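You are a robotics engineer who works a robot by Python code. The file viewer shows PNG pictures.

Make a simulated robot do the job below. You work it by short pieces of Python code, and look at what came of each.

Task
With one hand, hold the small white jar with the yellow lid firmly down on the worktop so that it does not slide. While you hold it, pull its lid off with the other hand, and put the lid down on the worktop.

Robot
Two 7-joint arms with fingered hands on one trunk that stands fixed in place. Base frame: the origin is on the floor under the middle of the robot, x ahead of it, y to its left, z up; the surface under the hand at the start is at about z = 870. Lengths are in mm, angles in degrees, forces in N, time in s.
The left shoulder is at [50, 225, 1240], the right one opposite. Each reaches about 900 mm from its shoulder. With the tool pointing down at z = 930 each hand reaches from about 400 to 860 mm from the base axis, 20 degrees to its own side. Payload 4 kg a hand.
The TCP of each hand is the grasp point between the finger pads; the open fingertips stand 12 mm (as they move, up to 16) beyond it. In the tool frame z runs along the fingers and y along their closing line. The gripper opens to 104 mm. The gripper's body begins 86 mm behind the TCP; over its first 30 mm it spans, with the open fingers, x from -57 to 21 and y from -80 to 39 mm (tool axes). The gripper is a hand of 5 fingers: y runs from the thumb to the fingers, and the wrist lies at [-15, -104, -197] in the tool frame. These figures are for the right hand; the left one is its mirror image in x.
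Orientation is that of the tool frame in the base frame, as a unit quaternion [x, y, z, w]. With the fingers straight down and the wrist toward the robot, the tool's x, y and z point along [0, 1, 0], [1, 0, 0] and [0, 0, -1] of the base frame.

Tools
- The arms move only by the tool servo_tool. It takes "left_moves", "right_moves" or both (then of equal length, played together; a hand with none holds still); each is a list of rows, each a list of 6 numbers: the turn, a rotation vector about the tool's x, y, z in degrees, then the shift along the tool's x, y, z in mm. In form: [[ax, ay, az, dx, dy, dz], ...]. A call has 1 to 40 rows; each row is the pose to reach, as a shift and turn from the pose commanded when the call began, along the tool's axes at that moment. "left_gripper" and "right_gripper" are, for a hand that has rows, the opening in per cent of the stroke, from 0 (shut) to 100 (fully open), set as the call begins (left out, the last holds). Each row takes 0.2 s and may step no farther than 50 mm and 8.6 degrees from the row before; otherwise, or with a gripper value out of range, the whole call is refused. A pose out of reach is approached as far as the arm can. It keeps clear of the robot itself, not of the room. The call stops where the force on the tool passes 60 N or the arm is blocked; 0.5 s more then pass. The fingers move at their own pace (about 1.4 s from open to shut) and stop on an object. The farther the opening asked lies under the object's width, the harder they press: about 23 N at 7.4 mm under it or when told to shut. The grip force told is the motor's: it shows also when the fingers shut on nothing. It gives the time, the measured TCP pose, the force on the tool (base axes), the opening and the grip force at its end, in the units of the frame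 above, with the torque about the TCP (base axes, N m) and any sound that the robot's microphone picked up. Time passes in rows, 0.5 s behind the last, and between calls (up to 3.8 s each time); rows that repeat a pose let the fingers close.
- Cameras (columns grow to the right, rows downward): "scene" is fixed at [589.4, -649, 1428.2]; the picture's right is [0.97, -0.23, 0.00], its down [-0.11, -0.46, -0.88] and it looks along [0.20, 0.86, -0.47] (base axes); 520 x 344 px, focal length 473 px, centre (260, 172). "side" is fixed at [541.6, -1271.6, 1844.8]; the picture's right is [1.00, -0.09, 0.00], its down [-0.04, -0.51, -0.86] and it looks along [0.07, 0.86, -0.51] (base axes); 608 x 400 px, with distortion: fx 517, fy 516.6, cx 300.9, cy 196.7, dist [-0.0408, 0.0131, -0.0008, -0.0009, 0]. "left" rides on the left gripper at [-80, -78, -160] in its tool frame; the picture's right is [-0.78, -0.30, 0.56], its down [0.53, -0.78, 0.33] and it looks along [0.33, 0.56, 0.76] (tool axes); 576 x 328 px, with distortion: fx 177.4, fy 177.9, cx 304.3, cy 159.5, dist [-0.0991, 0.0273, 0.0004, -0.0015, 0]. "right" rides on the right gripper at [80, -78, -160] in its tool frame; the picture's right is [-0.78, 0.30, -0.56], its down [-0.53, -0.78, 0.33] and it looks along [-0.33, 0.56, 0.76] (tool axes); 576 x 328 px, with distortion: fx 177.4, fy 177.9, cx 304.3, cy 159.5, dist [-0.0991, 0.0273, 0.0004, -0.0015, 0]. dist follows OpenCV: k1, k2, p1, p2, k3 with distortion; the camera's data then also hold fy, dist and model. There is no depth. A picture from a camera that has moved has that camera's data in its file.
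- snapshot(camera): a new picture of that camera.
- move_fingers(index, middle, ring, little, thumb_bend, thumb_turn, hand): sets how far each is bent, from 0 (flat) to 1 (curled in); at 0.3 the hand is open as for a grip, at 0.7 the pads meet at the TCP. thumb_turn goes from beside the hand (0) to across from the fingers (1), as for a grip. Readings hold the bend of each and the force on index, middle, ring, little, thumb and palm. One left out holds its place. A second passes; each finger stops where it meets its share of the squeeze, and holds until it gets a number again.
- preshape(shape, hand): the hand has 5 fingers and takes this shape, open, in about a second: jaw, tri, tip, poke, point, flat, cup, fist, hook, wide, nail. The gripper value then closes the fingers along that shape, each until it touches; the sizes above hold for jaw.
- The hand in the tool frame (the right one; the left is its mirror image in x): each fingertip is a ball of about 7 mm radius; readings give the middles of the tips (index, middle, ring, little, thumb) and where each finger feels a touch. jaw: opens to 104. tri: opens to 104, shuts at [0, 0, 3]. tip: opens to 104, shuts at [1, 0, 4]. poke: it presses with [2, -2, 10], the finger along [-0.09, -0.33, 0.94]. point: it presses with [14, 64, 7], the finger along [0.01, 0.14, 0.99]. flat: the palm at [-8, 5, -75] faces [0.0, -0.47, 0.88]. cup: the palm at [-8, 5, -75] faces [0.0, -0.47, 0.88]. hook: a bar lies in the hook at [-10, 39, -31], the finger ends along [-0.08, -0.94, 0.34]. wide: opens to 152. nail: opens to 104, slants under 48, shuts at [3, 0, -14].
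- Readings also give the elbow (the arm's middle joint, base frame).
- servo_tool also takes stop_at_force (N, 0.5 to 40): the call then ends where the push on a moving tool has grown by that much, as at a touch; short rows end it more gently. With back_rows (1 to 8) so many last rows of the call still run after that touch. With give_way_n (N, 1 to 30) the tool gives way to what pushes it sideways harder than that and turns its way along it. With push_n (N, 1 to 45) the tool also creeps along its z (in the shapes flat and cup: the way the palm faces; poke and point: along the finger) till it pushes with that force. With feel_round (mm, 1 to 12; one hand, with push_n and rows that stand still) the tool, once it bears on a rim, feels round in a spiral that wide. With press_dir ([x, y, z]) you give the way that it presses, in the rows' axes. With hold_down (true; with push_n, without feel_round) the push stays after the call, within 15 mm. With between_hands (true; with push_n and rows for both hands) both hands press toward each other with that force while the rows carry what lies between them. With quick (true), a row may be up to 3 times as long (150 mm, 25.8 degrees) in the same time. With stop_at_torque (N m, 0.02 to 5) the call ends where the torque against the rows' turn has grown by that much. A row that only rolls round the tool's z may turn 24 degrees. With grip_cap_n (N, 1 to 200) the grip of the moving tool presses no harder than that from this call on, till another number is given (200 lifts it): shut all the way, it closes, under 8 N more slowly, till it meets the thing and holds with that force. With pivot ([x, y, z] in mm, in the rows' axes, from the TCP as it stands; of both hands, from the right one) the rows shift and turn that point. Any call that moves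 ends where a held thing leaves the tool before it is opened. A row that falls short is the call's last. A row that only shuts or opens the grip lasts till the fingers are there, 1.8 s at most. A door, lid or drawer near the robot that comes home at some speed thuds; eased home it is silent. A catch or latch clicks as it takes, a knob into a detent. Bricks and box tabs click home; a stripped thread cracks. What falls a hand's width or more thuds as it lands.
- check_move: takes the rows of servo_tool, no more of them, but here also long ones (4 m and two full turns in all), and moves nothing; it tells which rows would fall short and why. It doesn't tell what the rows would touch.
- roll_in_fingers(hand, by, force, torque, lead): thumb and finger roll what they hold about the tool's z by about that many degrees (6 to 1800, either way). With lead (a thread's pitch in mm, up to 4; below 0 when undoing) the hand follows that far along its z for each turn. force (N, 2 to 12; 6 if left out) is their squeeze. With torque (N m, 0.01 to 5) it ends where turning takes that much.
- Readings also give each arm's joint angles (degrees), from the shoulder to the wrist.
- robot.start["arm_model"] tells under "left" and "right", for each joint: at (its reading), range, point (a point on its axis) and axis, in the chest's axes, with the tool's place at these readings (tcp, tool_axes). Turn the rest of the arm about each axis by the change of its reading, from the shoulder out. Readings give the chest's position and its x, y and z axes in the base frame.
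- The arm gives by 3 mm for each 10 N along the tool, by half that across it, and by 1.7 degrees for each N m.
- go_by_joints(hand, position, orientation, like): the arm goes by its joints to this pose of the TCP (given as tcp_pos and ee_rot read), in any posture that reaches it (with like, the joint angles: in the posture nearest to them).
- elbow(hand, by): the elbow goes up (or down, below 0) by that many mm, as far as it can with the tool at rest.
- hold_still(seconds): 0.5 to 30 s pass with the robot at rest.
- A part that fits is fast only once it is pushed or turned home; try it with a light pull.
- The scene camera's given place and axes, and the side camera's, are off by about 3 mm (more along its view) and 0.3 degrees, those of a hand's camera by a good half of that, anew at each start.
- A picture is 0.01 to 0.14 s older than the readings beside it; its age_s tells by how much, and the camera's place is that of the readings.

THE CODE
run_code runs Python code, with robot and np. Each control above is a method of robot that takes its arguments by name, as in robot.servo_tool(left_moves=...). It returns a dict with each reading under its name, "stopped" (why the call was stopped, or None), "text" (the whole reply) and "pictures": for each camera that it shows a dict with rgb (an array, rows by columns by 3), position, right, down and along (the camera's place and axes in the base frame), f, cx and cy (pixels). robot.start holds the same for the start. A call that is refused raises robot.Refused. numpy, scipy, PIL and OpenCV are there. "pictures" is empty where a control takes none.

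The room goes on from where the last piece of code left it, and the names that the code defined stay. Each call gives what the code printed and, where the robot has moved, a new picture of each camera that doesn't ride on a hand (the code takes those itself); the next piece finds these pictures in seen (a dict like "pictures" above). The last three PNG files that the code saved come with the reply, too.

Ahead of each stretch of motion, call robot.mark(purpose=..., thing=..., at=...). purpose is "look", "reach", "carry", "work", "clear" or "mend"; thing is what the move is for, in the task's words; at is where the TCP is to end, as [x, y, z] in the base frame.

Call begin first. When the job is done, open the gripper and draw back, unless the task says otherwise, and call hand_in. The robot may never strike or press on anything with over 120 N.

Request:
begin()

```text
The code runs in /workdir/runs/start0.
time_s: 0.0
left_tcp_pos: [482.8, 209.1, 1147.0]
left_ee_rot: [0.708, 0.706, -0.001, 0.0]
left_wrist_force: [0.1, -0.1, -0.2]
left_ft_torque: [0.01, 0.0, 0.01]
left_finger_gap: 103.7
left_gripper_force: 0.0
left_shape: jaw
left_bend: [0.3, 0.3, 0.3, 0.3, 0.3, 0.97]
left_finger forces: [0.0, 0.1, 0.0, 0.0, 0.0, 0.1]
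left_fingertips: [[-5.8, 57.8, 2.7], [10.7, 59.3, 4.3], [27.6, 59.6, 0.1], [42.9, 57.5, -19.0], [0.0, -58.9, 2.4]]
left_joint angles: [78.7, 54.8, -55.8, 126.0, 64.6, -98.4, 61.0]
left_elbow: [266.1, 502.4, 1211.3]
right_tcp_pos: [628.3, -200.7, 1077.8]
right_ee_rot: [0.707, 0.707, 0.0, 0.0]
right_wrist_force: [-0.3, 0.2, 0.6]
right_ft_torque: [-0.03, 0.04, 0.04]
right_finger_gap: 103.6
right_gripper_force: 0.0
right_shape: jaw
right_bend: [0.3, 0.3, 0.3, 0.3, 0.3, 0.97]
right_finger forces: [0.1, 0.0, 0.0, 0.1, 0.0, 0.0]
right_fingertips: [[6.5, 57.7, 3.3], [-11.0, 59.0, 3.6], [-27.5, 59.5, 0.1], [-42.8, 56.8, -18.6], [0.5, -58.9, 1.7]]
right_joint angles: [64.3, 37.2, -47.2, 98.4, 44.6, -91.2, 41.8]
right_elbow: [315.8, -423.7, 1124.2]
chest position: [0.4, 0.3, 1240.0]
chest axes: [[1.0, 0.0, 0.0], [0.0, 1.0, 0.0], [0.0, 0.0, 1.0]]
at 0 s; pictures: scene, side
```

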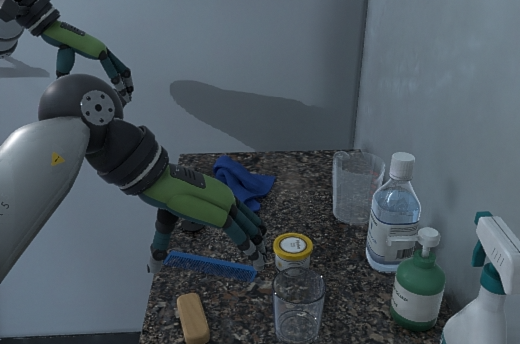

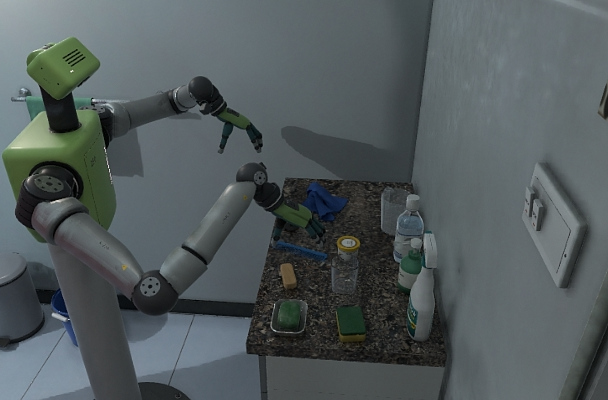

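```python
from PIL import Image
import cv2, json
print(robot.start.keys())
P={}
for c in ['scene','side','left','right']:
    r=robot.snapshot(camera=c)
    p=r['pictures'][c]; P[c]=p
    print(c,{k:v for k,v in p.items() if k!='rgb'})
def up(img,box,s,name):
    im=Image.fromarray(img).crop(box); im=im.resize((im.width*s,im.height*s),Image.LANCZOS); im.save(name)
up(P['scene']['rgb'],(130,130,520,344),3,'a.png')
up(P['left']['rgb'],(0,0,576,328),2,'b.png')
up(P['right']['rgb'],(0,0,576,328),2,'c.png')
print(json.dumps(robot.start['arm_model'],default=str))
```

```text
dict_keys(['stopped', 'text', 'time_s', 'left_tcp_pos', 'left_ee_rot', 'left_wrist_force', 'left_ft_torque', 'left_finger_gap', 'left_gripper_force', 'left_shape', 'left_bend', 'left_finger forces', 'left_fingertips', 'left_joint angles', 'left_elbow', 'right_tcp_pos', 'right_ee_rot', 'right_wrist_force', 'right_ft_torque', 'right_finger_gap', 'right_gripper_force', 'right_shape', 'right_bend', 'right_finger forces', 'right_fingertips', 'right_joint angles', 'right_elbow', 'chest position', 'chest axes', 'pictures', 'arm_model'])
scene {'position': array([ 589.4, -649. , 1428.2]), 'right': array([ 0.9742, -0.2256,  0.    ]), 'down': array([-0.1059, -0.4572, -0.883 ]), 'along': array([ 0.1992,  0.8603, -0.4693]), 'f': 472.6, 'cx': 260.0, 'cy': 172.0, 'age_s': 0.122}
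side {'position': array([  541.6, -1271.6,  1844.8]), 'right': array([ 0.9963, -0.0861,  0.    ]), 'down': array([-0.0438, -0.5073, -0.8606]), 'along': array([ 0.0741,  0.8574, -0.5092]), 'f': 517.0, 'cx': 300.9, 'cy': 196.7, 'fy': 516.6, 'dist': array([-0.0408,  0.0131, -0.0008, -0.0009,  0.    ]), 'model': 'radial', 'age_s': 0.121}
left {'position': array([ 404.1,  125.6, 1307.8]), 'right': array([-0.2978, -0.7751, -0.5573]), 'down': array([-0.7756,  0.5368, -0.3321]), 'along': array([ 0.5565,  0.3334, -0.761 ]), 'f': 177.4, 'cx': 304.3, 'cy': 159.5, 'fy': 177.9, 'dist': array([-0.0991,  0.0273,  0.0004, -0.0015,  0.    ]), 'model': 'radial', 'age_s': 0.109}
right {'position': array([ 550.7, -121.3, 1238.7]), 'right': array([ 0.2971, -0.7756,  0.5568]), 'down': array([-0.7766, -0.5356, -0.3317]), 'along': array([ 0.5555, -0.3339, -0.7615]), 'f': 177.4, 'cx': 304.3, 'cy': 159.5, 'fy': 177.9, 'dist': array([-0.0991,  0.0273,  0.0004, -0.0015,  0.    ]), 'model': 'radial', 'age_s': 0.125}
{"left": {"at": [78.7, 54.77, -55.8, 125.96, 64.57, -98.43, 61.03], "range": [[-66.0, 170.0], [-23.0, 147.0], [-147.0, 147.0], [2.0, 144.0], [-164.0, 164.0], [-115.0, 115.0], [-172.0, 172.0]], "point": [[50.0, 155.0, 0.0], [50.0, 225.0, 0.0], [109.4, 310.8, -11.9], [263.4, 501.4, -31.2], [312.6, 417.5, 14.7], [378.4, 223.2, 105.7], [411.5, 223.2, 61.7]], "axis": [[0.0, -1.0, 0.0], [0.1959, 0.0, 0.9806], [-0.5656, -0.8169, 0.113], [0.2882, -0.3242, -0.901], [-0.2932, 0.8659, -0.4053], [-0.6996, -0.4833, -0.5264], [-0.6016, 0.0009, 0.7988]], "slides": [false, false, false, false, false, false, false], "tcp": [482.8, 208.1, -91.6], "tool_axes": [[0.0015, 1.0, 0.0], [1.0, -0.0015, -0.0002], [-0.0002, 0.0, -1.0]]}, "right": {"at": [64.26, 37.22, -47.23, 98.42, 44.56, -91.19, 41.83], "range":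 [[-66.0, 170.0], [-23.0, 147.0], [-147.0, 147.0], [2.0, 144.0], [-164.0, 164.0], [-115.0, 115.0], [-172.0, 172.0]], "point": [[50.0, -155.0, 0.0], [50.0, -225.0, 0.0], [125.3, -288.5, -36.3], [315.0, -425.0, -112.7], [392.7, -364.9, -69.2], [523.4, -215.2, 35.1], [556.5, -215.2, -8.8]], "axis": [[0.0, -1.0, 0.0], [-0.4343, 0.0, -0.9007], [0.7173, -0.6049, -0.3459], [-0.0512, -0.5408, 0.8396], [0.5824, 0.6668, 0.465], [0.5327, -0.7451, 0.4013], [0.6018, 0.0001, -0.7987]], "slides": [false, false, false, false, false, false, false], "tcp": [627.8, -200.2, -162.1], "tool_axes": [[-0.0001, 1.0, 0.0001], [1.0, 0.0001, -0.0001], [-0.0001, 0.0001, -1.0]]}}
at 0 s; pictures: a.png, b.png, c.png
```

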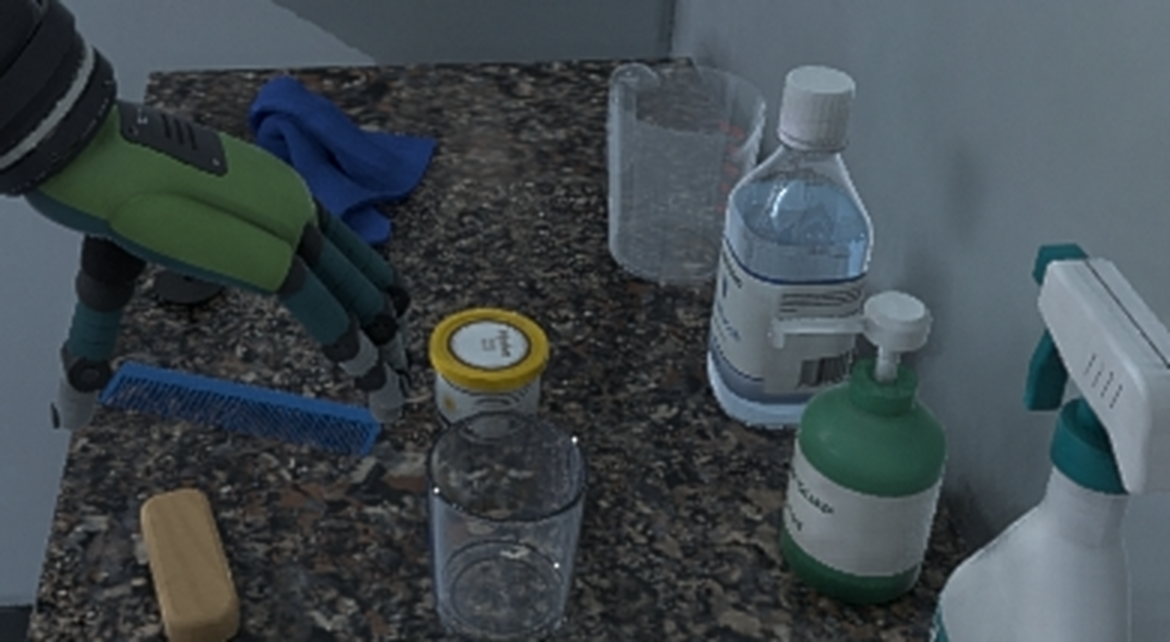

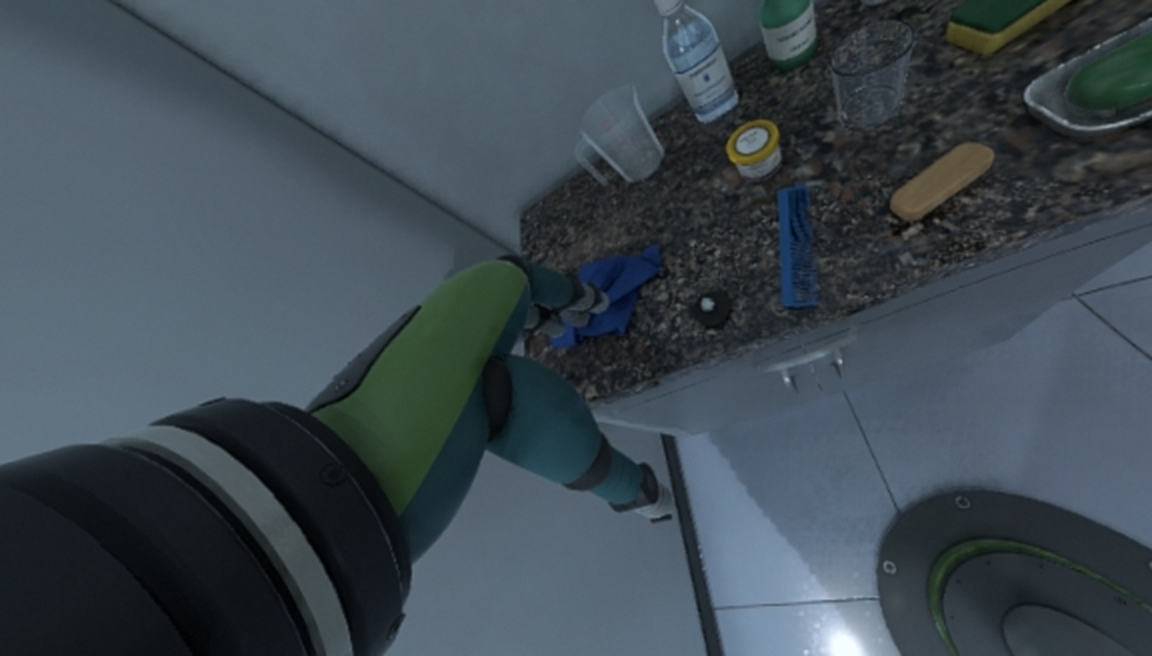

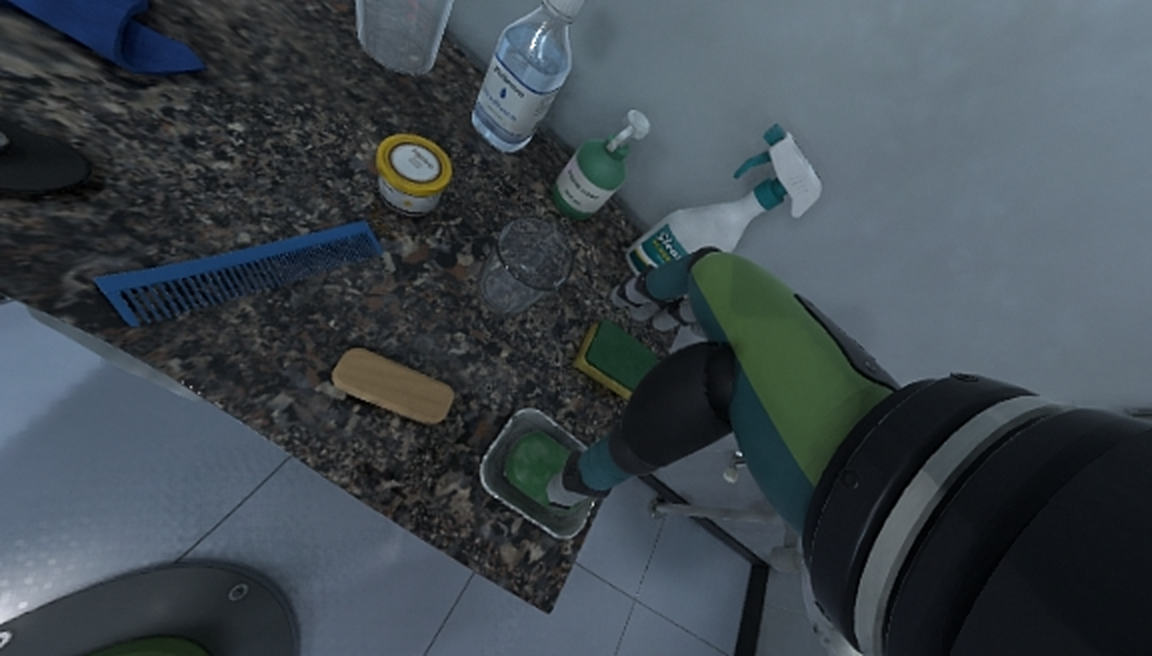

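```python
def crop(img,cx,cy,w,s):
    im=Image.fromarray(img).crop((cx-w,cy-w,cx+w,cy+w)); return im.resize((2*w*s,2*w*s),Image.BICUBIC)
def grid(im,cx,cy,w,s,step=10):
    from PIL import ImageDraw
    d=ImageDraw.Draw(im)
    for u in range((cx-w+step-1)//step*step,cx+w,step):
        x=(u-(cx-w)+.5)*s; d.line([(x,0),(x,8)],fill='red'); d.text((x+2,8),str(u),fill='red')
    for v in range((cy-w+step-1)//step*step,cy+w,step):
        y=(v-(cy-w)+.5)*s; d.line([(0,y),(8,y)],fill='red'); d.text((10,y-5),str(v),fill='red')
    return im
def gam(img,g=0.7): return (255*(img/255.)**g).astype(np.uint8)
W=Image.new('RGB',(1280,1280))
for i,(c,u,v,w,s) in enumerate([('scene',293,256,32,10),('side',348,252,20,16),('left',377,75,20,16),('right',207,87,32,10)]):
    W.paste(grid(crop(gam(P[c]['rgb']),u,v,w,s),u,v,w,s),((i%2)*640,(i//2)*640))
W.save('a.png')
up(gam(P['side']['rgb']),(220,140,470,380),4,'b.png')
```

```text
at 0 s; pictures: a.png, b.png
```

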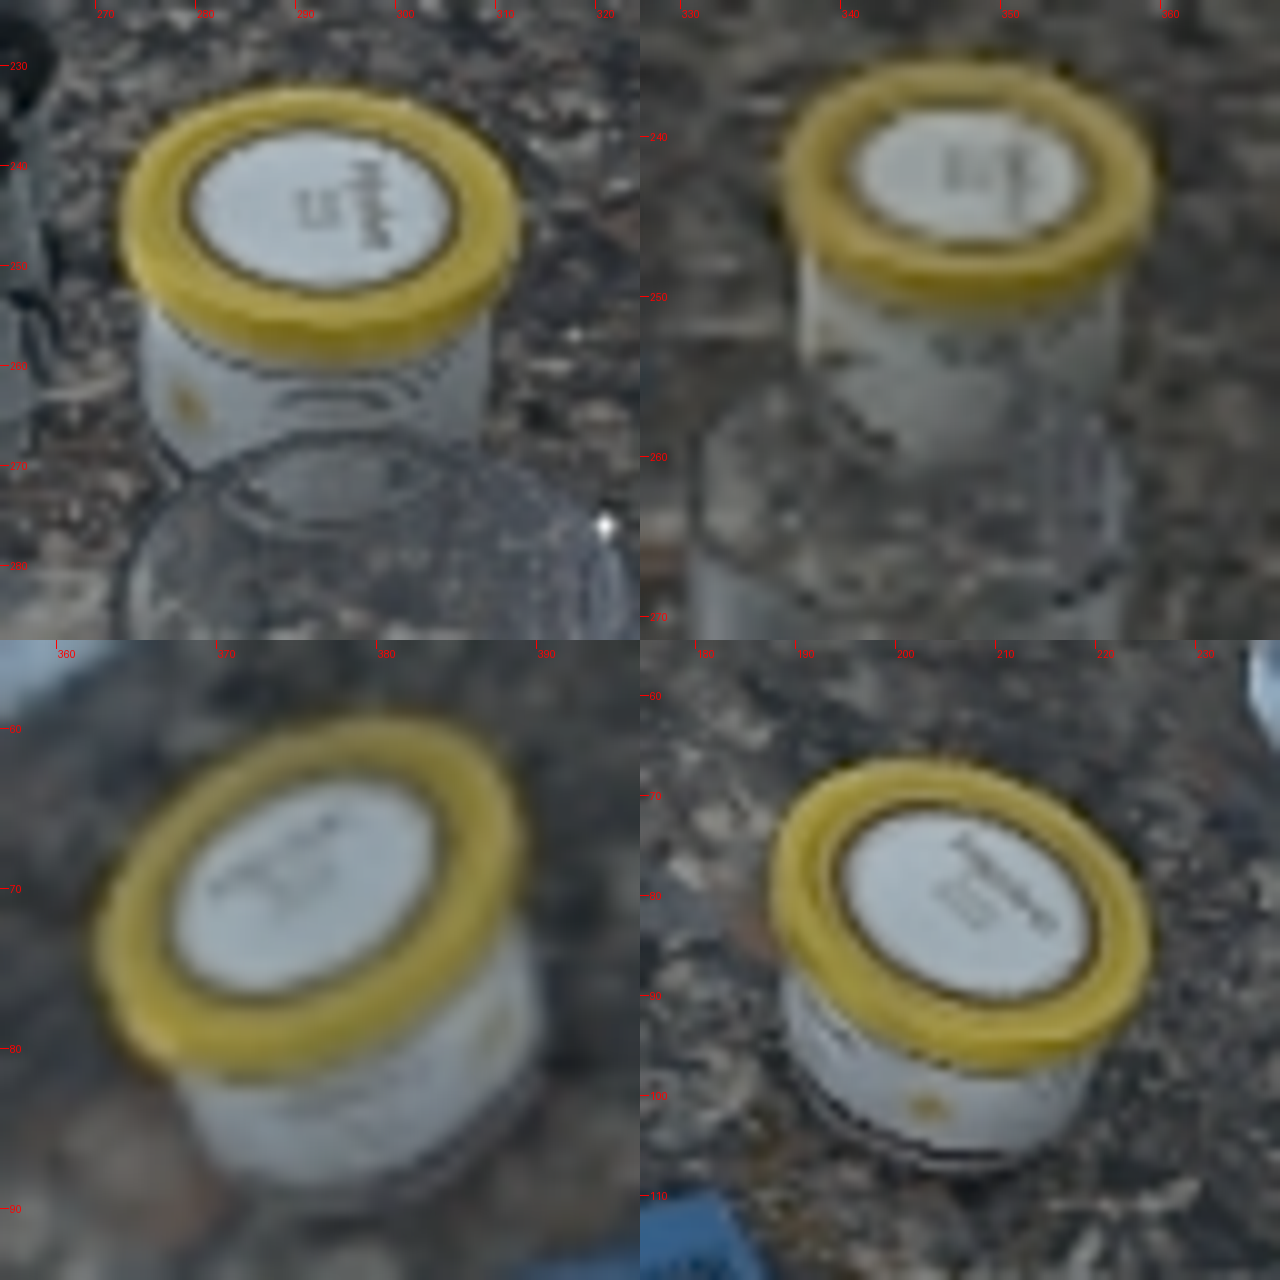

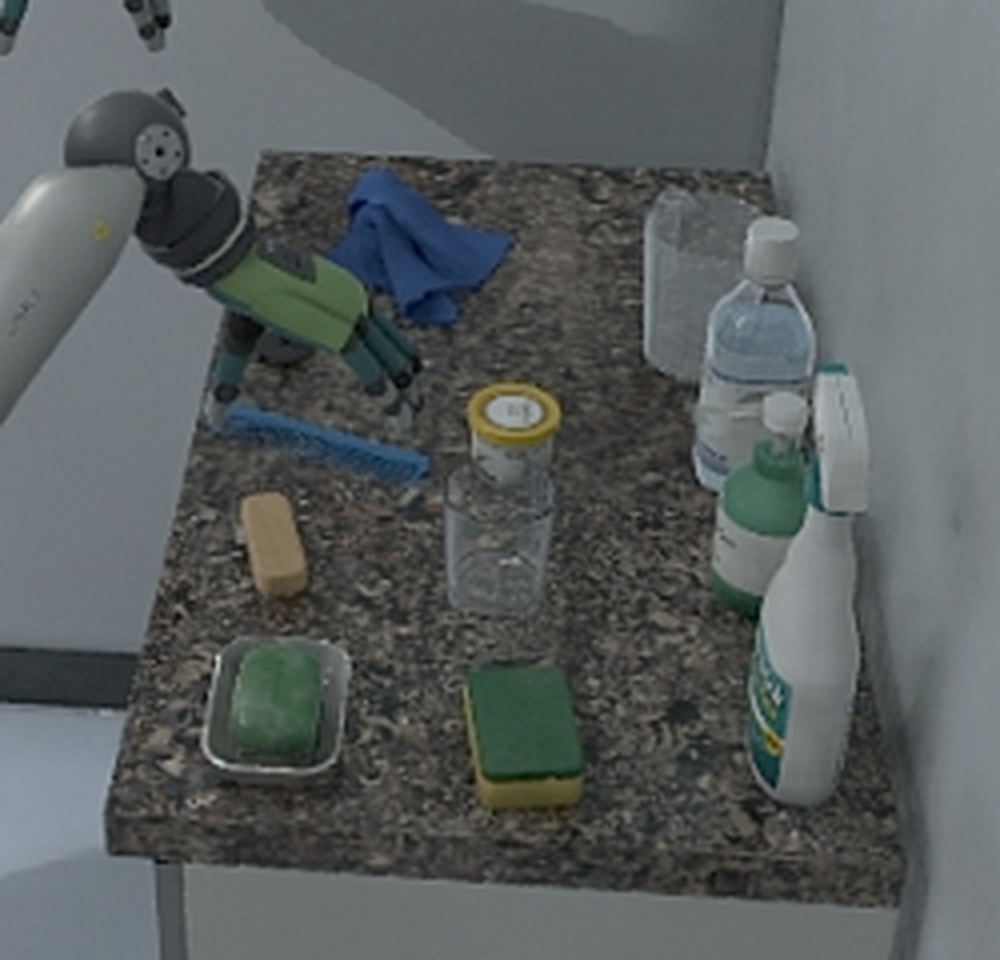

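```python
from scipy.spatial.transform import Rotation as Rot
from scipy.optimize import least_squares
def KD(p):
    K=np.array([[p['f'],0,p['cx']],[0,p.get('fy',p['f']),p['cy']],[0,0,1.]])
    return K,np.array(p.get('dist',np.zeros(5)),float)
def ray(p,u,v):
    K,D=KD(p)
    x,y=cv2.undistortPointsIter(np.array([[[u,v]]],float),K,D,None,None,(3,100,1e-9))[0,0]
    d=p['right']*x+p['down']*y+p['along']; return np.array(p['position'],float),d/np.linalg.norm(d)
def proj(p,X):
    X=np.atleast_2d(X)-p['position']; K,D=KD(p)
    c=np.stack([X@p['right'],X@p['down'],X@p['along']],1)
    return cv2.projectPoints(c,np.zeros(3),np.zeros(3),K,D)[0][:,0]
def tri(obs):
    A=np.zeros((3,3));b=np.zeros(3);R=[]
    for p,u,v in obs:
        o,d=ray(p,u,v);M=np.eye(3)-np.outer(d,d);A+=M;b+=M@o;R.append((o,M))
    X=np.linalg.solve(A,b); return X,[round(float(np.linalg.norm(M@(X-o))),1) for o,M in R]
def onz(p,u,v,z):
    o,d=ray(p,u,v); return o+d*(z-o[2])/d[2]
np.set_printoptions(precision=1,suppress=True)
obs=[(P['scene'],261+321/10-.5,224+209/10-.5),(P['side'],328+(970-640)/16-.5,232+175/16-.5),(P['left'],357+304/16-.5,55+(886-640)/16-.5),(P['right'],175+(967-640)/10-.5,55+(904-640)/10-.5)]
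print(tri(obs)); print(tri([obs[0],obs[2],obs[3]])); print(tri(obs[2:]))
for o in obs: print(onz(*o,915))
# other things
for n,(u,v) in dict(comb_a=(366/2,222/2),comb_b=(383/2,251/2),comb_c=(95/2,280/2),comb_d=(133/2,325/2),glassbase=(511/2,283/2),plug=(30/2,160/2),brush1=(340/2,365/2),brush2=(447/2,410/2),bottle=(505/2,128/2),green=(580/2,195/2),jug=(397/2,45/2),clothtip=(203/2,68/2),corner=(552/2,610/2),edge=(10/2,298/2)).items():
    print(n,onz(P['right'],u,v,872))
for n,(u,v) in dict(comb_a=(130+380/3,130+415/3),comb_b=(130+370/3,130+452/3),comb_c=(130+125/3,130+364/3),comb_d=(130+100/3,130+403/3),glassbase=(130+500/3,130+590/3),plug=(130+187/3,130+283/3),clothtip=(130+385/3,130+243/3),clothtip2=(130+435/3,130+140/3),bottle=(130+780/3,130+385/3),jug=(130+670/3,130+245/3),c1=(130+150/3,130+72/3),c2=(130+690/3,130+58/3)).items():
    print(n,onz(P['scene'],u,v,872))
print('glass top',tri([(P['scene'],130+506/3,130+466/3),(P['right'],534/2,253/2),(P['left'],873/2,50/2)]))
print('comb corner',tri([(P['scene'],130+125/3,130+364/3),(P['right'],95/2,280/2),(P['left'],783/2,307/2)]))
print('bottle top',tri([(P['scene'],130+820/3,130+82/3),(P['side'],220+773/4,140+230/4)]))
```

```text
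(array([798.2,  -2.5, 924.1]), [0.3, 3.3, 1.0, 4.5])
(array([799. ,  -2.1, 924.7]), [1.4, 2.1, 3.4])
(array([798.9,  -1.9, 925.7]), [2.7, 2.7])
[801.8   8.6 915. ]
[797.8   6.1 915. ]
[806.1  -5.4 915. ]
[810.9   3.6 915. ]
comb_a [745.1   7.9 872. ]
comb_b [727.8 -22.9 872. ]
comb_c [593.3  95.4 872. ]
comb_d [575.9  61.6 872. ]
glassbase [ 780.4 -148.1  872. ]
plug [648.8 169.9 872. ]
brush1 [613.3 -59.4 872. ]
brush2 [ 621.3 -158.5  872. ]
bottle [992.6 -23.7 872. ]
green [ 978.9 -164.7  872. ]
jug [990.6 144.4 872. ]
clothtip [790.7 198.1 872. ]
corner [ 496.3 -335.8  872. ]
edge [568.4 105.1 872. ]
comb_a [735.7   9.5 872. ]
comb_b [722.7 -21.6 872. ]
comb_c [588.8  94.7 872. ]
comb_d [571.4  59.1 872. ]
glassbase [ 765.5 -140.6  872. ]
plug [636.5 176.8 872. ]
clothtip [781.3 195.7 872. ]
clothtip2 [855.9 338.4 872. ]
bottle [984.4 -18.6 872. ]
jug [981.1 146.7 872. ]
c1 [638.3 520.3 872. ]
c2 [1124.1  438.1  872. ]
glass top (array([ 761.7, -147.6,  962. ]), [1.2, 4.9, 5.6])
comb corner (array([589.8,  94.1, 872.3]), [1.0, 3.5, 2.6])
bottle top (array([ 973.9,  -27. , 1086.8]), [0.4, 0.4])
at 0 s; pictures: none, as the robot has not moved
```

```python
from PIL import ImageDraw
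def circ(c,r,z,n=72):
    a=np.linspace(0,2*np.pi,n+1); return np.stack([c[0]+r*np.cos(a),c[1]+r*np.sin(a),np.full(n+1,z)],1)
def overlay(p,u,v,w,s,curves,shift=(0,0)):
    im=grid(crop(gam(p['rgb']),u,v,w,s),u,v,w,s); d=ImageDraw.Draw(im)
    for X,col in curves:
        q=(proj(p,X)+shift-[u-w,v-w]+.5)*s
        d.line([tuple(a) for a in q],fill=col)
    return im
J=np.array([798.5,-2.3,924.3])
cur=[(circ(J,35.3,924),'red'),(circ(J,35.3,915),'red'),(circ(J,31.5,870),'cyan'),(circ(J,31.5,914),'cyan')]
W=Image.new('RGB',(1280,1280))
for i,(c,u,v,w,s) in enumerate([('scene',293,256,32,10),('side',348,252,20,16),('left',377,75,20,16),('right',207,87,32,10)]):
    sh=np.array(obs[i][1:])-proj(P[c],J)[0]; print(c,sh)
    W.paste(overlay(P[c],u,v,w,s,cur,sh),((i%2)*640,(i//2)*640))
W.save('a.png')
S=robot.start
def pose(r,h): return np.array(r[h+'_tcp_pos'],float),Rot.from_quat(r[h+'_ee_rot']).as_matrix()
def handgrid(p,h,xpl,u,v,w,s):
    t,R=pose(S,h)
    im=grid(crop(gam(p['rgb'],.6),u,v,w,s),u,v,w,s,20); d=ImageDraw.Draw(im)
    for X in S[h+'_fingertips']+[[80 if h=='right' else -80,-78,-160],[-15 if h=='right' else 15,-104,-197]]:
        q=(proj(p,t+R@np.array(X))[0]-[u-w,v-w]+.5)*s; d.ellipse([q[0]-3,q[1]-3,q[0]+3,q[1]+3],outline='yellow')
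    return im
handgrid(P['scene'],'right',-43,180,190,110,6).save('b.png')
handgrid(P['side'],'left',0,225,115,55,12).save('c.png')
```

```text
scene [-0.1  0.4]
side [-0.8  0.9]
left [0.4 0.3]
right [ 0.5 -2. ]
at 0 s; pictures: a.png, b.png, c.png
```

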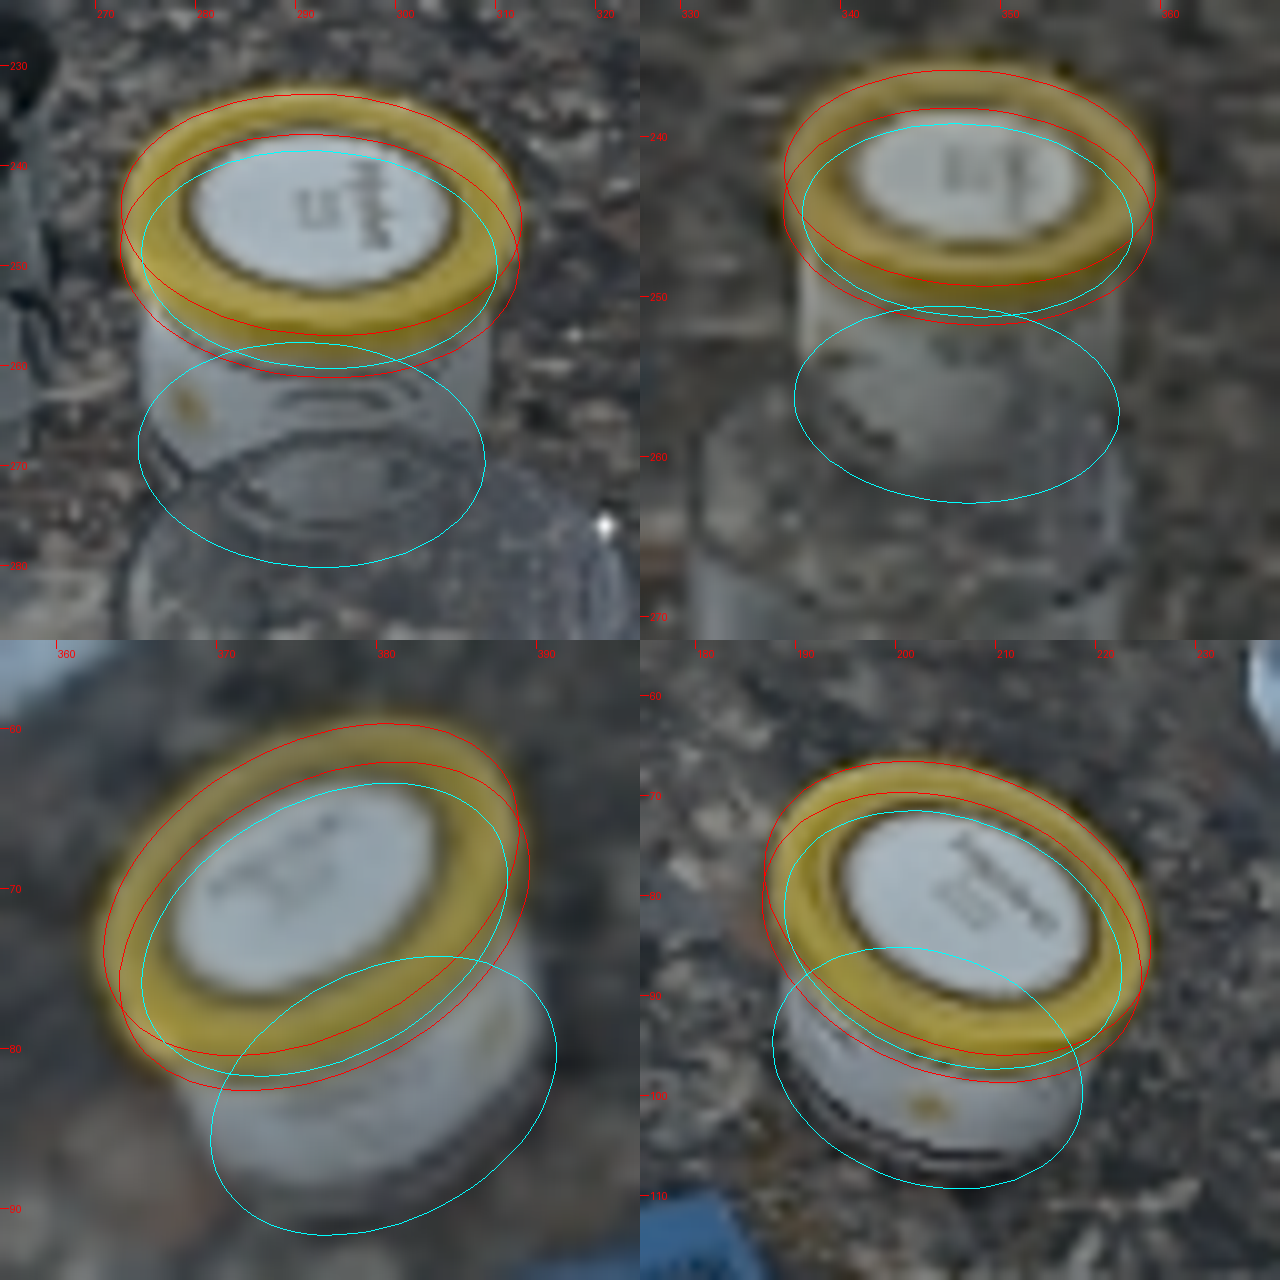

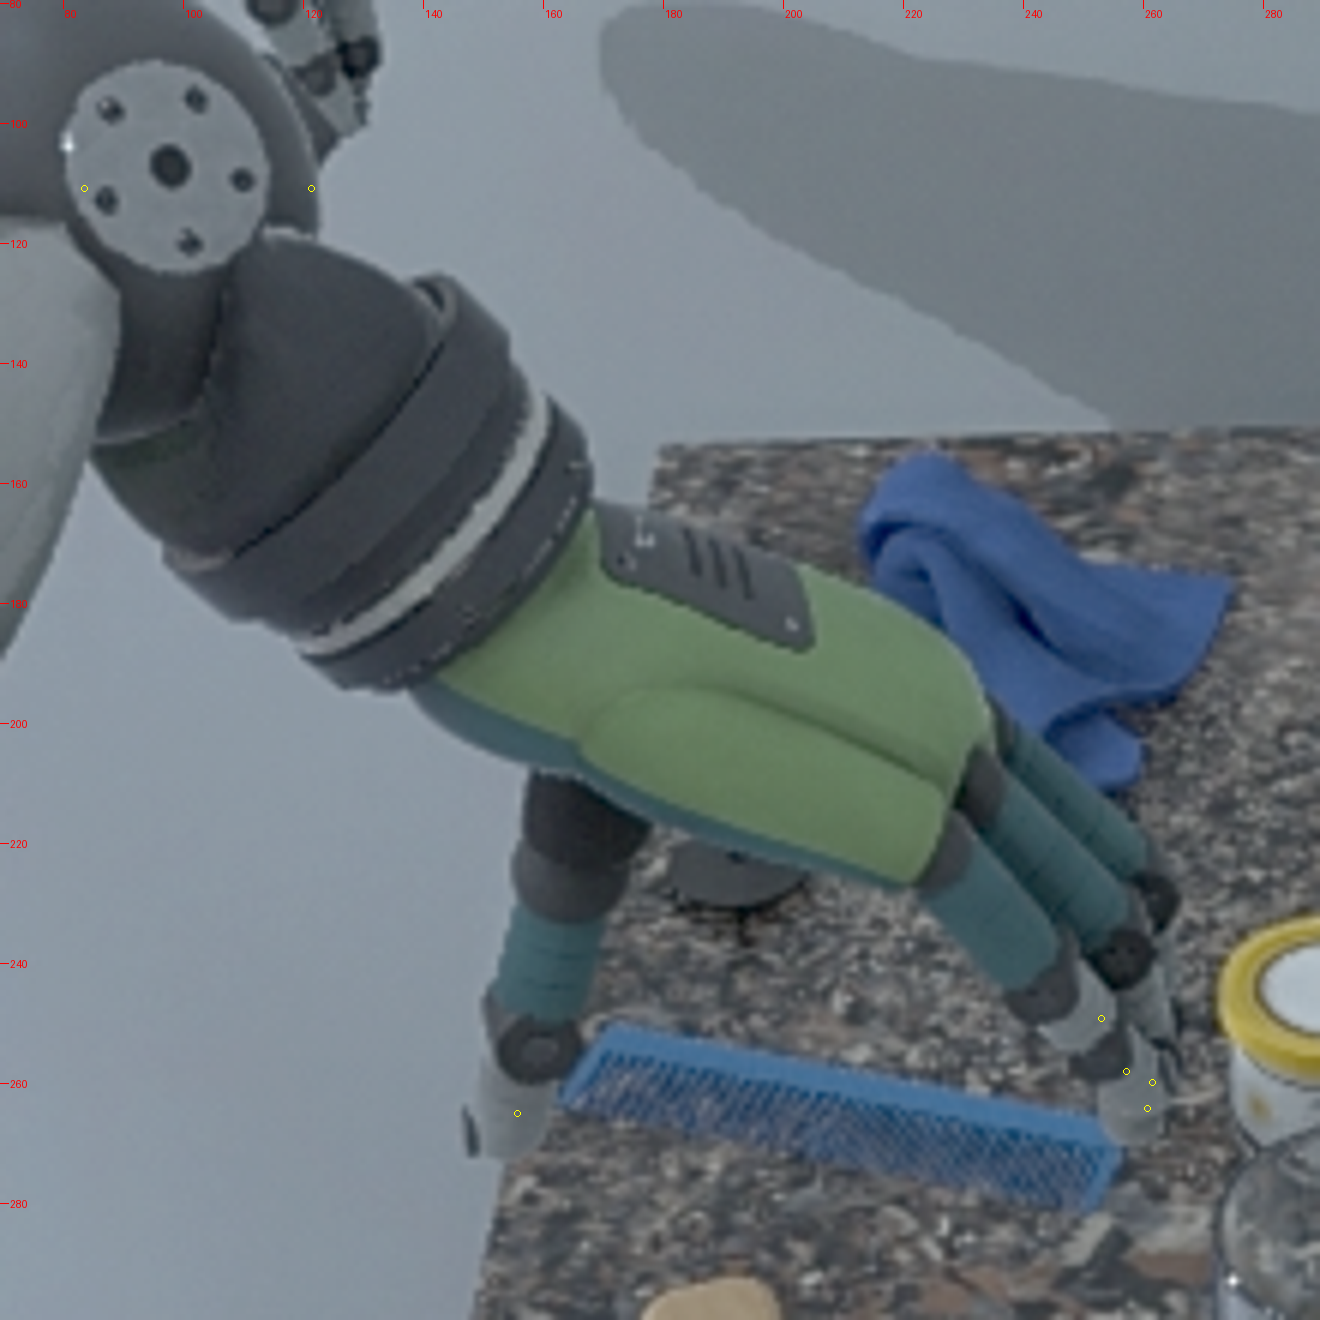

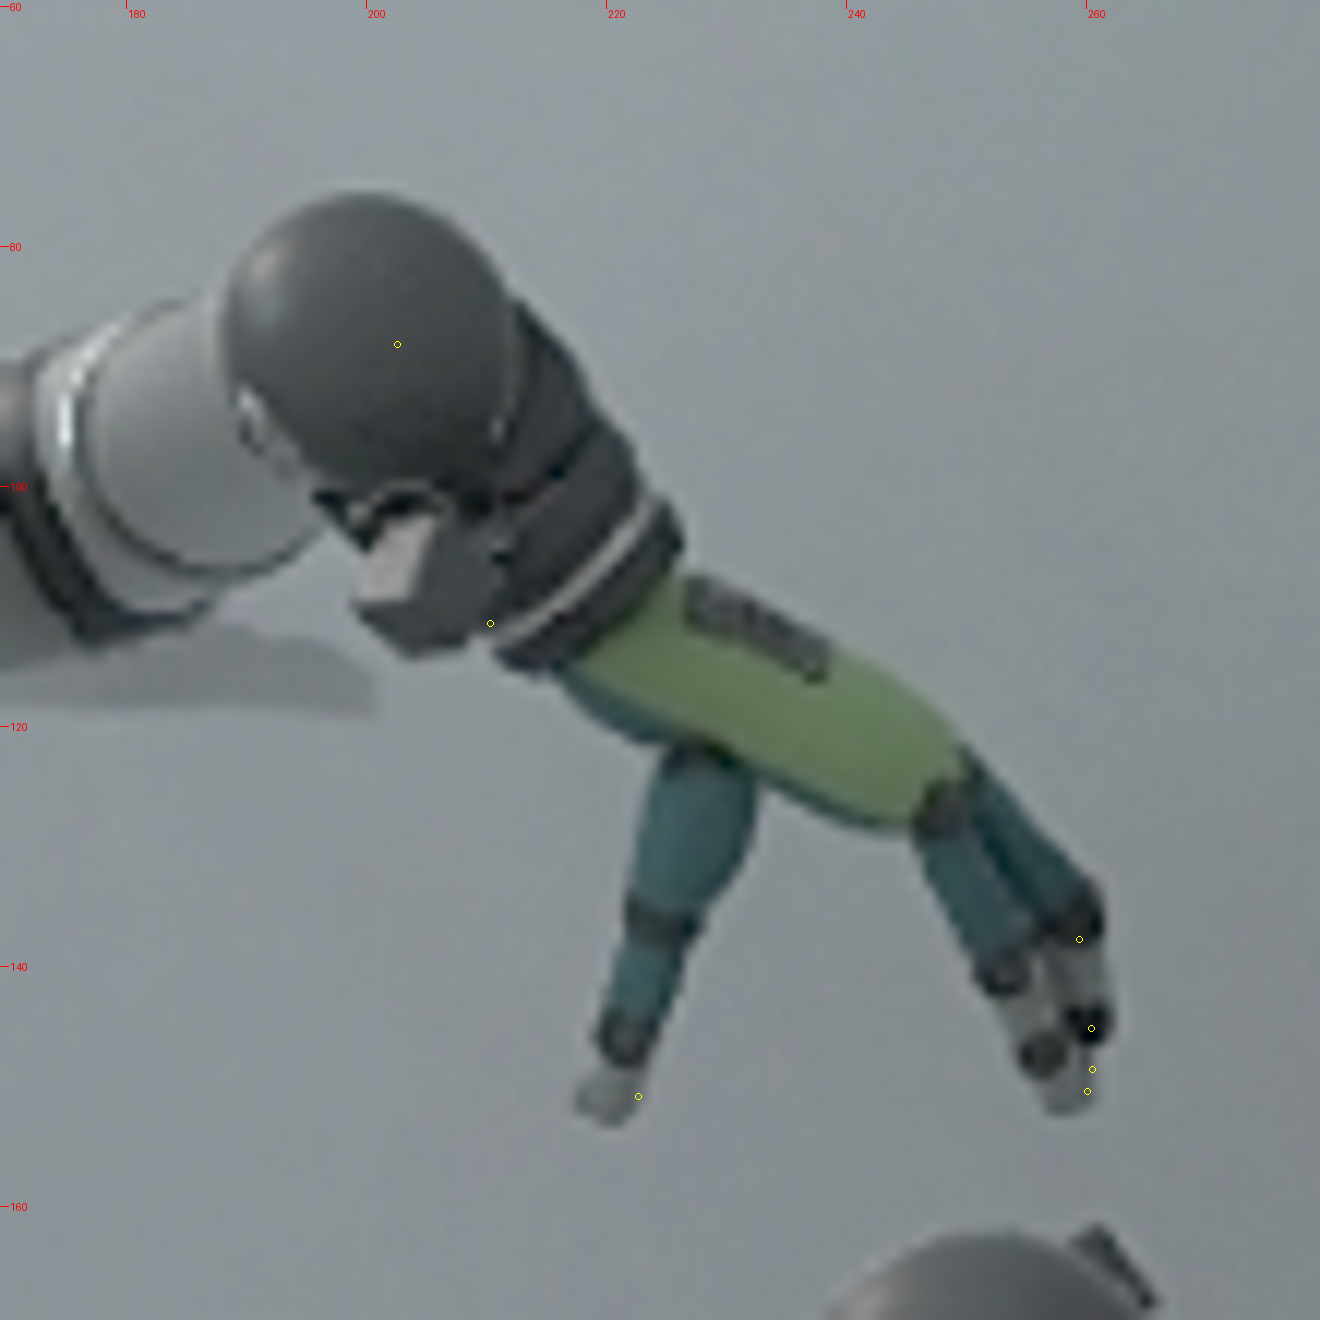

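```python
def avg(c,n=4):
    L=[robot.snapshot(camera=c)['pictures'][c] for _ in range(n)]
    p=dict(L[0]); p['rgb']=np.mean([l['rgb'] for l in L],0).round().astype(np.uint8); return p
for c in P: P[c]=avg(c)
def ortho(p,z,x0=520,x1=1060,y0=-260,y1=320,s=1.):
    xs=np.arange(x1,x0,-s); ys=np.arange(y1,y0,-s)
    X,Y=np.meshgrid(xs,ys,indexing='ij')
    q=proj(p,np.stack([X.ravel(),Y.ravel(),np.full(X.size,z)],1)).reshape(X.shape+(2,)).astype(np.float32)
    return cv2.remap(p['rgb'],q[...,0],q[...,1],cv2.INTER_CUBIC)
O={c:ortho(P[c],870) for c in P}
W=Image.new('RGB',(1160,1080))
for i,c in enumerate(P):
    im=Image.fromarray(gam(O[c])); d=ImageDraw.Draw(im)
    for x in range(600,1060,100): d.text((2,1060-x),str(x),fill='red'); d.line([(0,1060-x),(580,1060-x)],fill=(120,0,0))
    for y in range(-200,320,100): d.text((320-y,2),str(y),fill='red'); d.line([(320-y,0),(320-y,540)],fill=(120,0,0))
    W.paste(im,((i%2)*580,(i//2)*540))
W.save('a.png')
def g(im): 
    a=cv2.cvtColor(im,cv2.COLOR_RGB2GRAY).astype(np.float32); return cv2.GaussianBlur(a,(0,0),2)-cv2.GaussianBlur(a,(0,0),10)
for (x,y) in [(690,-80),(860,-90),(850,110),(780,110),(900,70),(680,-150)]:
    out=[]
    for c in ['side','left','right']:
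        A=g(O['scene']);B=g(O[c]); i,j=1060-x,320-y
        m=cv2.matchTemplate(B[i-50:i+50,j-50:j+50],A[i-30:i+30,j-30:j+30],cv2.TM_CCOEFF_NORMED)
        k=np.unravel_index(m.argmax(),m.shape); out.append((c,20-int(k[0]),20-int(k[1]),round(float(m.max()),2)))
    print(x,y,out)
```

```text
690 -80 [('side', -4, -3, 0.95), ('left', -1, -4, 0.96), ('right', 6, 0, 0.97)]
860 -90 [('side', -4, -4, 0.86), ('left', 0, -6, 0.77), ('right', 7, 0, 0.74)]
850 110 [('side', -7, -3, 0.74), ('left', 3, -4, 0.47), ('right', 7, 0, 0.46)]
780 110 [('side', -9, 1, 0.61), ('left', 0, -3, 0.31), ('right', 5, 0, 0.33)]
900 70 [('side', -3, -4, 0.82), ('left', 3, -5, 0.81), ('right', 8, 0, 0.71)]
680 -150 [('side', -4, -2, 0.58), ('left', -1, -2, 0.6), ('right', 6, 0, 0.6)]
at 0 s; pictures: a.png
```

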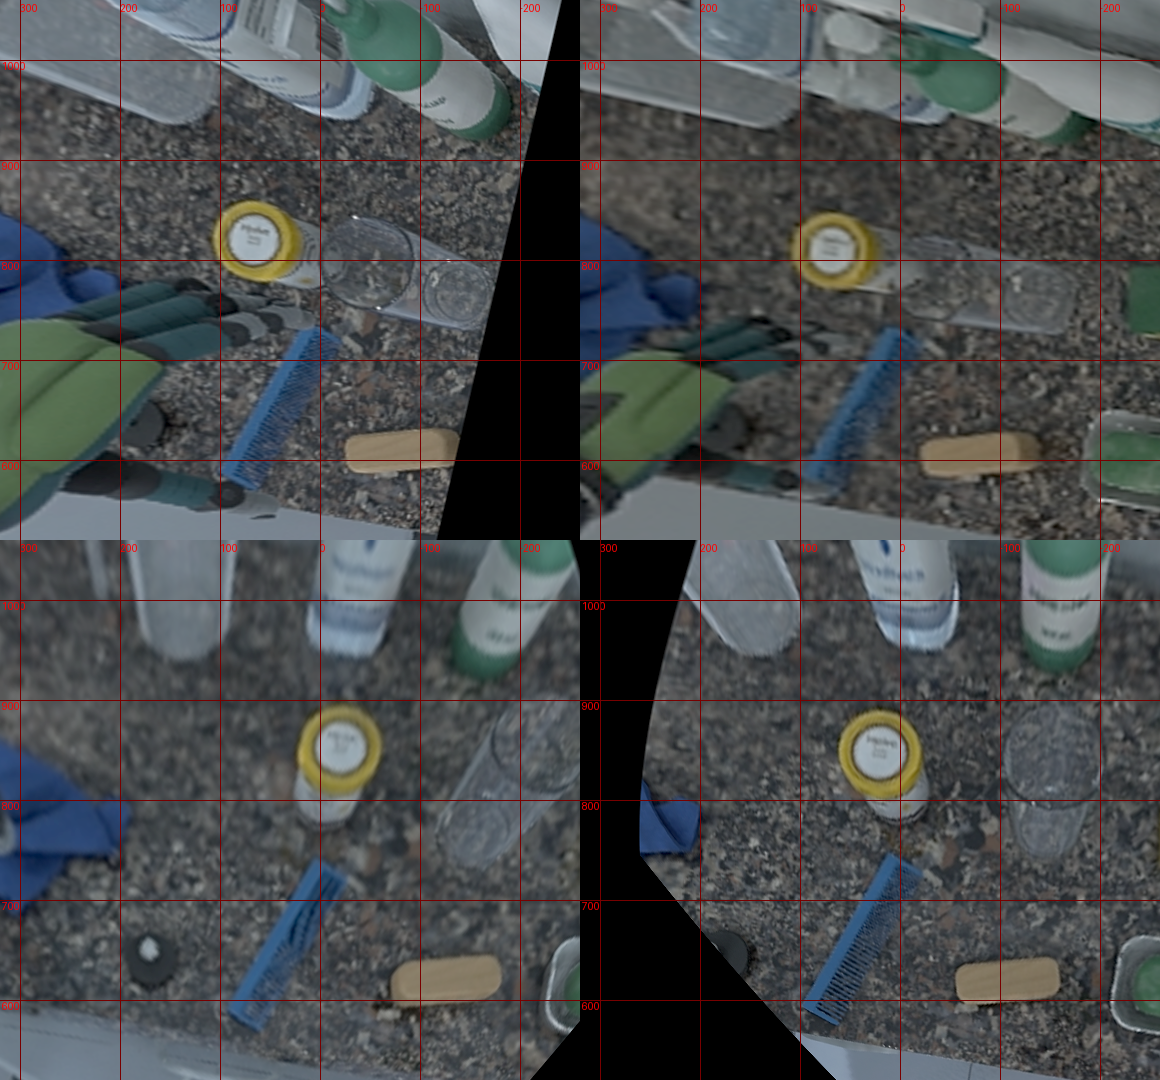

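```python
def matches(pa,pb,z,pts,hw=24,sr=14,thr=.8):
    A=g(ortho(pa,z));B=g(ortho(pb,z));out={}
    for (x,y) in pts:
        i,j=1060-x,320-y
        if min(i,j)<hw+sr or i>540-hw-sr or j>580-hw-sr: continue
        T=A[i-hw:i+hw+1,j-hw:j+hw+1]
        if T.std()<1.5: continue
        m=cv2.matchTemplate(B[i-hw-sr:i+hw+sr+1,j-hw-sr:j+hw+sr+1],T,cv2.TM_CCOEFF_NORMED)
        a,b=np.unravel_index(m.argmax(),m.shape)
        if m.max()<thr or a in(0,2*sr) or b in (0,2*sr): continue
        da=.5*(m[a-1,b]-m[a+1,b])/(m[a-1,b]-2*m[a,b]+m[a+1,b]); db=.5*(m[a,b-1]-m[a,b+1])/(m[a,b-1]-2*m[a,b]+m[a,b+1])
        out[(x,y)]=(proj(pa,np.array([x,y,z],float))[0],proj(pb,np.array([x-(a+da-sr),y-(b+db-sr),z]))[0])
    return out
pts=[(x,y) for x in (570,670,700,740,780,820,860,900) for y in range(-200,260,30)]
def free(x,y):
    if 640<x<720 and -180<y<-50: return True
    if 880<=x<=900 and -90<y<200: return True
    if 740<=x<=860 and 60<y<170: return True
    if 740<=x<=860 and -100<y<-50: return True
    return False
pts=[q for q in pts if free(*q)]
names=list(P); MM=[]
import itertools
for a,b in itertools.combinations(names,2):
    m=matches(P[a],P[b],872,pts,thr=.75); print(a,b,len(m))
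    MM+=[(a,b,*v) for v in m.values()]
def adj(p,e):
    q=dict(p); R=Rot.from_rotvec(np.radians(e[3:])).as_matrix(); q['position']=p['position']+e[:3]
    for k in('right','down','along'): q[k]=R@p[k]
    return q
sig={'scene':(3,.25),'side':(3,.25),'left':(1.6,.15),'right':(1.6,.15)}
def res(v):
    C={c:adj(P[c],v[6*i:6*i+6]) for i,c in enumerate(names)}; z=v[24]; r=[]
    for i,c in enumerate(names): r+=list(v[6*i:6*i+3]/sig[c][0])+list(v[6*i+3:6*i+6]/sig[c][1])
    for a,b,ua,ub in MM: r+=list((onz(C[a],*ua,z)-onz(C[b],*ub,z))[:2]/1.0)
    for c,o in zip(names,obs): r+=list((proj(C[c],v[25:28])[0]-o[1:])/.2)
    return np.array(r)
v0=np.r_[np.zeros(24),872,J]
so=least_squares(res,v0,loss='soft_l1',diff_step=None,x_scale=1.)
v=so.x; np.set_printoptions(precision=2,suppress=True)
print(v[:24].reshape(4,6),v[24:],np.median(abs(so.fun[24:])),so.fun[-8:])
print(np.sqrt(np.diag(np.linalg.inv(so.jac.T@so.jac)))[24:])
E={c:v[6*i:6*i+6] for i,c in enumerate(names)}
C={c:adj(P[c],E[c]) for c in names}
J=v[25:28].copy(); ZT=v[24]
cur=[(circ(J,35,J[2]-1),'red'),(circ(J,35,J[2]-8),'red'),(circ(J,31,ZT),'cyan')]
W=Image.new('RGB',(1280,1280))
for i,(c,u,vv,w,s) in enumerate([('scene',293,256,32,10),('side',348,252,20,16),('left',377,75,20,16),('right',207,87,32,10)]):
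    W.paste(overlay(C[c],u,vv,w,s,cur),((i%2)*640,(i//2)*640))
W.save('a.png')
# hand joints from the scene picture
t,R=pose(S,'right')
def inplane(px,py,xp):
    o,d=ray(C['scene'],70+px/6-.5,80+py/6-.5); o=R.T@(o-t); d=R.T@d; return o+d*(xp-o[0])/d[0]
for n,a in dict(lMCP=(935,855,-48),lPIP=(1040,990,-48),lDIP=(1100,1055,-47),ltip=(1135,1110,-43),rMCP=(970,785,-30),rPIP=(1125,957,-34),mMCP=(985,735,-12),mPIP=(1155,900,-17),tIP=(542,1048,-7),ttip=(510,1125,0),tMCP=(570,870,0),tbase=(590,810,0),flange=(440,550,-15),wr=(170,167,-15)).items(): print(n,inplane(*a))
t,R=pose(S,'left')
def inplane2(px,py,xp):
    o,d=ray(C['side'],170+px/12-.5,60+py/12-.5); o=R.T@(o-t); d=R.T@d; return o+d*(xp-o[0])/d[0]
for n,a in dict(iMCP=(940,810,-10),iPIP=(1003,970,-12),iDIP=(1043,1053,-11),itip=(1068,1090,-6),tIP=(625,1040,-5),ttip=(610,1095,0),tMCP=(662,918,0),tbase=(705,770,0),cam=(425,580,-85),wr=(370,340,15)).items(): print(n,inplane2(*a))
```

```text
scene side 25
scene left 15
scene right 18
side left 22
side right 24
left right 30
[[-0.14 -2.06  1.95 -0.02 -0.03 -0.19]
 [ 1.2   1.84  0.06 -0.01 -0.19 -0.1 ]
 [ 1.76  0.9  -0.24 -0.07  0.04  0.44]
 [-3.57 -0.85 -0.24  0.08  0.04 -0.04]] [870.14 802.41   0.46 920.83] 0.12942260477731793 [-0.02 -0.1  -0.73  0.11 -0.72  0.2   0.62  0.15]
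[1.81 2.4  1.72 1.73]
lMCP [-48.    19.08 -78.73]
lPIP [-48.    36.9  -47.16]
lDIP [-47.    47.93 -29.98]
ltip [-43.    55.38 -12.79]
rMCP [-30.    28.44 -80.34]
rPIP [-34.    55.61 -41.31]
mMCP [-12.    34.41 -79.09]
mPIP [-17.    65.36 -40.92]
tIP [ -7.   -51.14 -18.87]
ttip [  0.   -59.12   3.66]
tMCP [  0.   -42.35 -53.28]
tbase [  0.   -37.55 -65.82]
flange [ -15.    -57.47 -130.11]
wr [ -15.    -89.97 -200.53]
iMCP [-10.    29.45 -80.  ]
iPIP [-12.    43.54 -36.12]
iDIP [-11.    52.86 -11.86]
itip [-6.   58.92  1.3 ]
tIP [ -5.   -54.64 -16.6 ]
ttip [  0.   -60.04   1.27]
tMCP [  0.   -43.16 -48.28]
tbase [  0.   -29.55 -88.62]
cam [ -85.    -86.22 -173.28]
wr [  15.   -104.92 -198.46]
at 0 s; pictures: a.png
```

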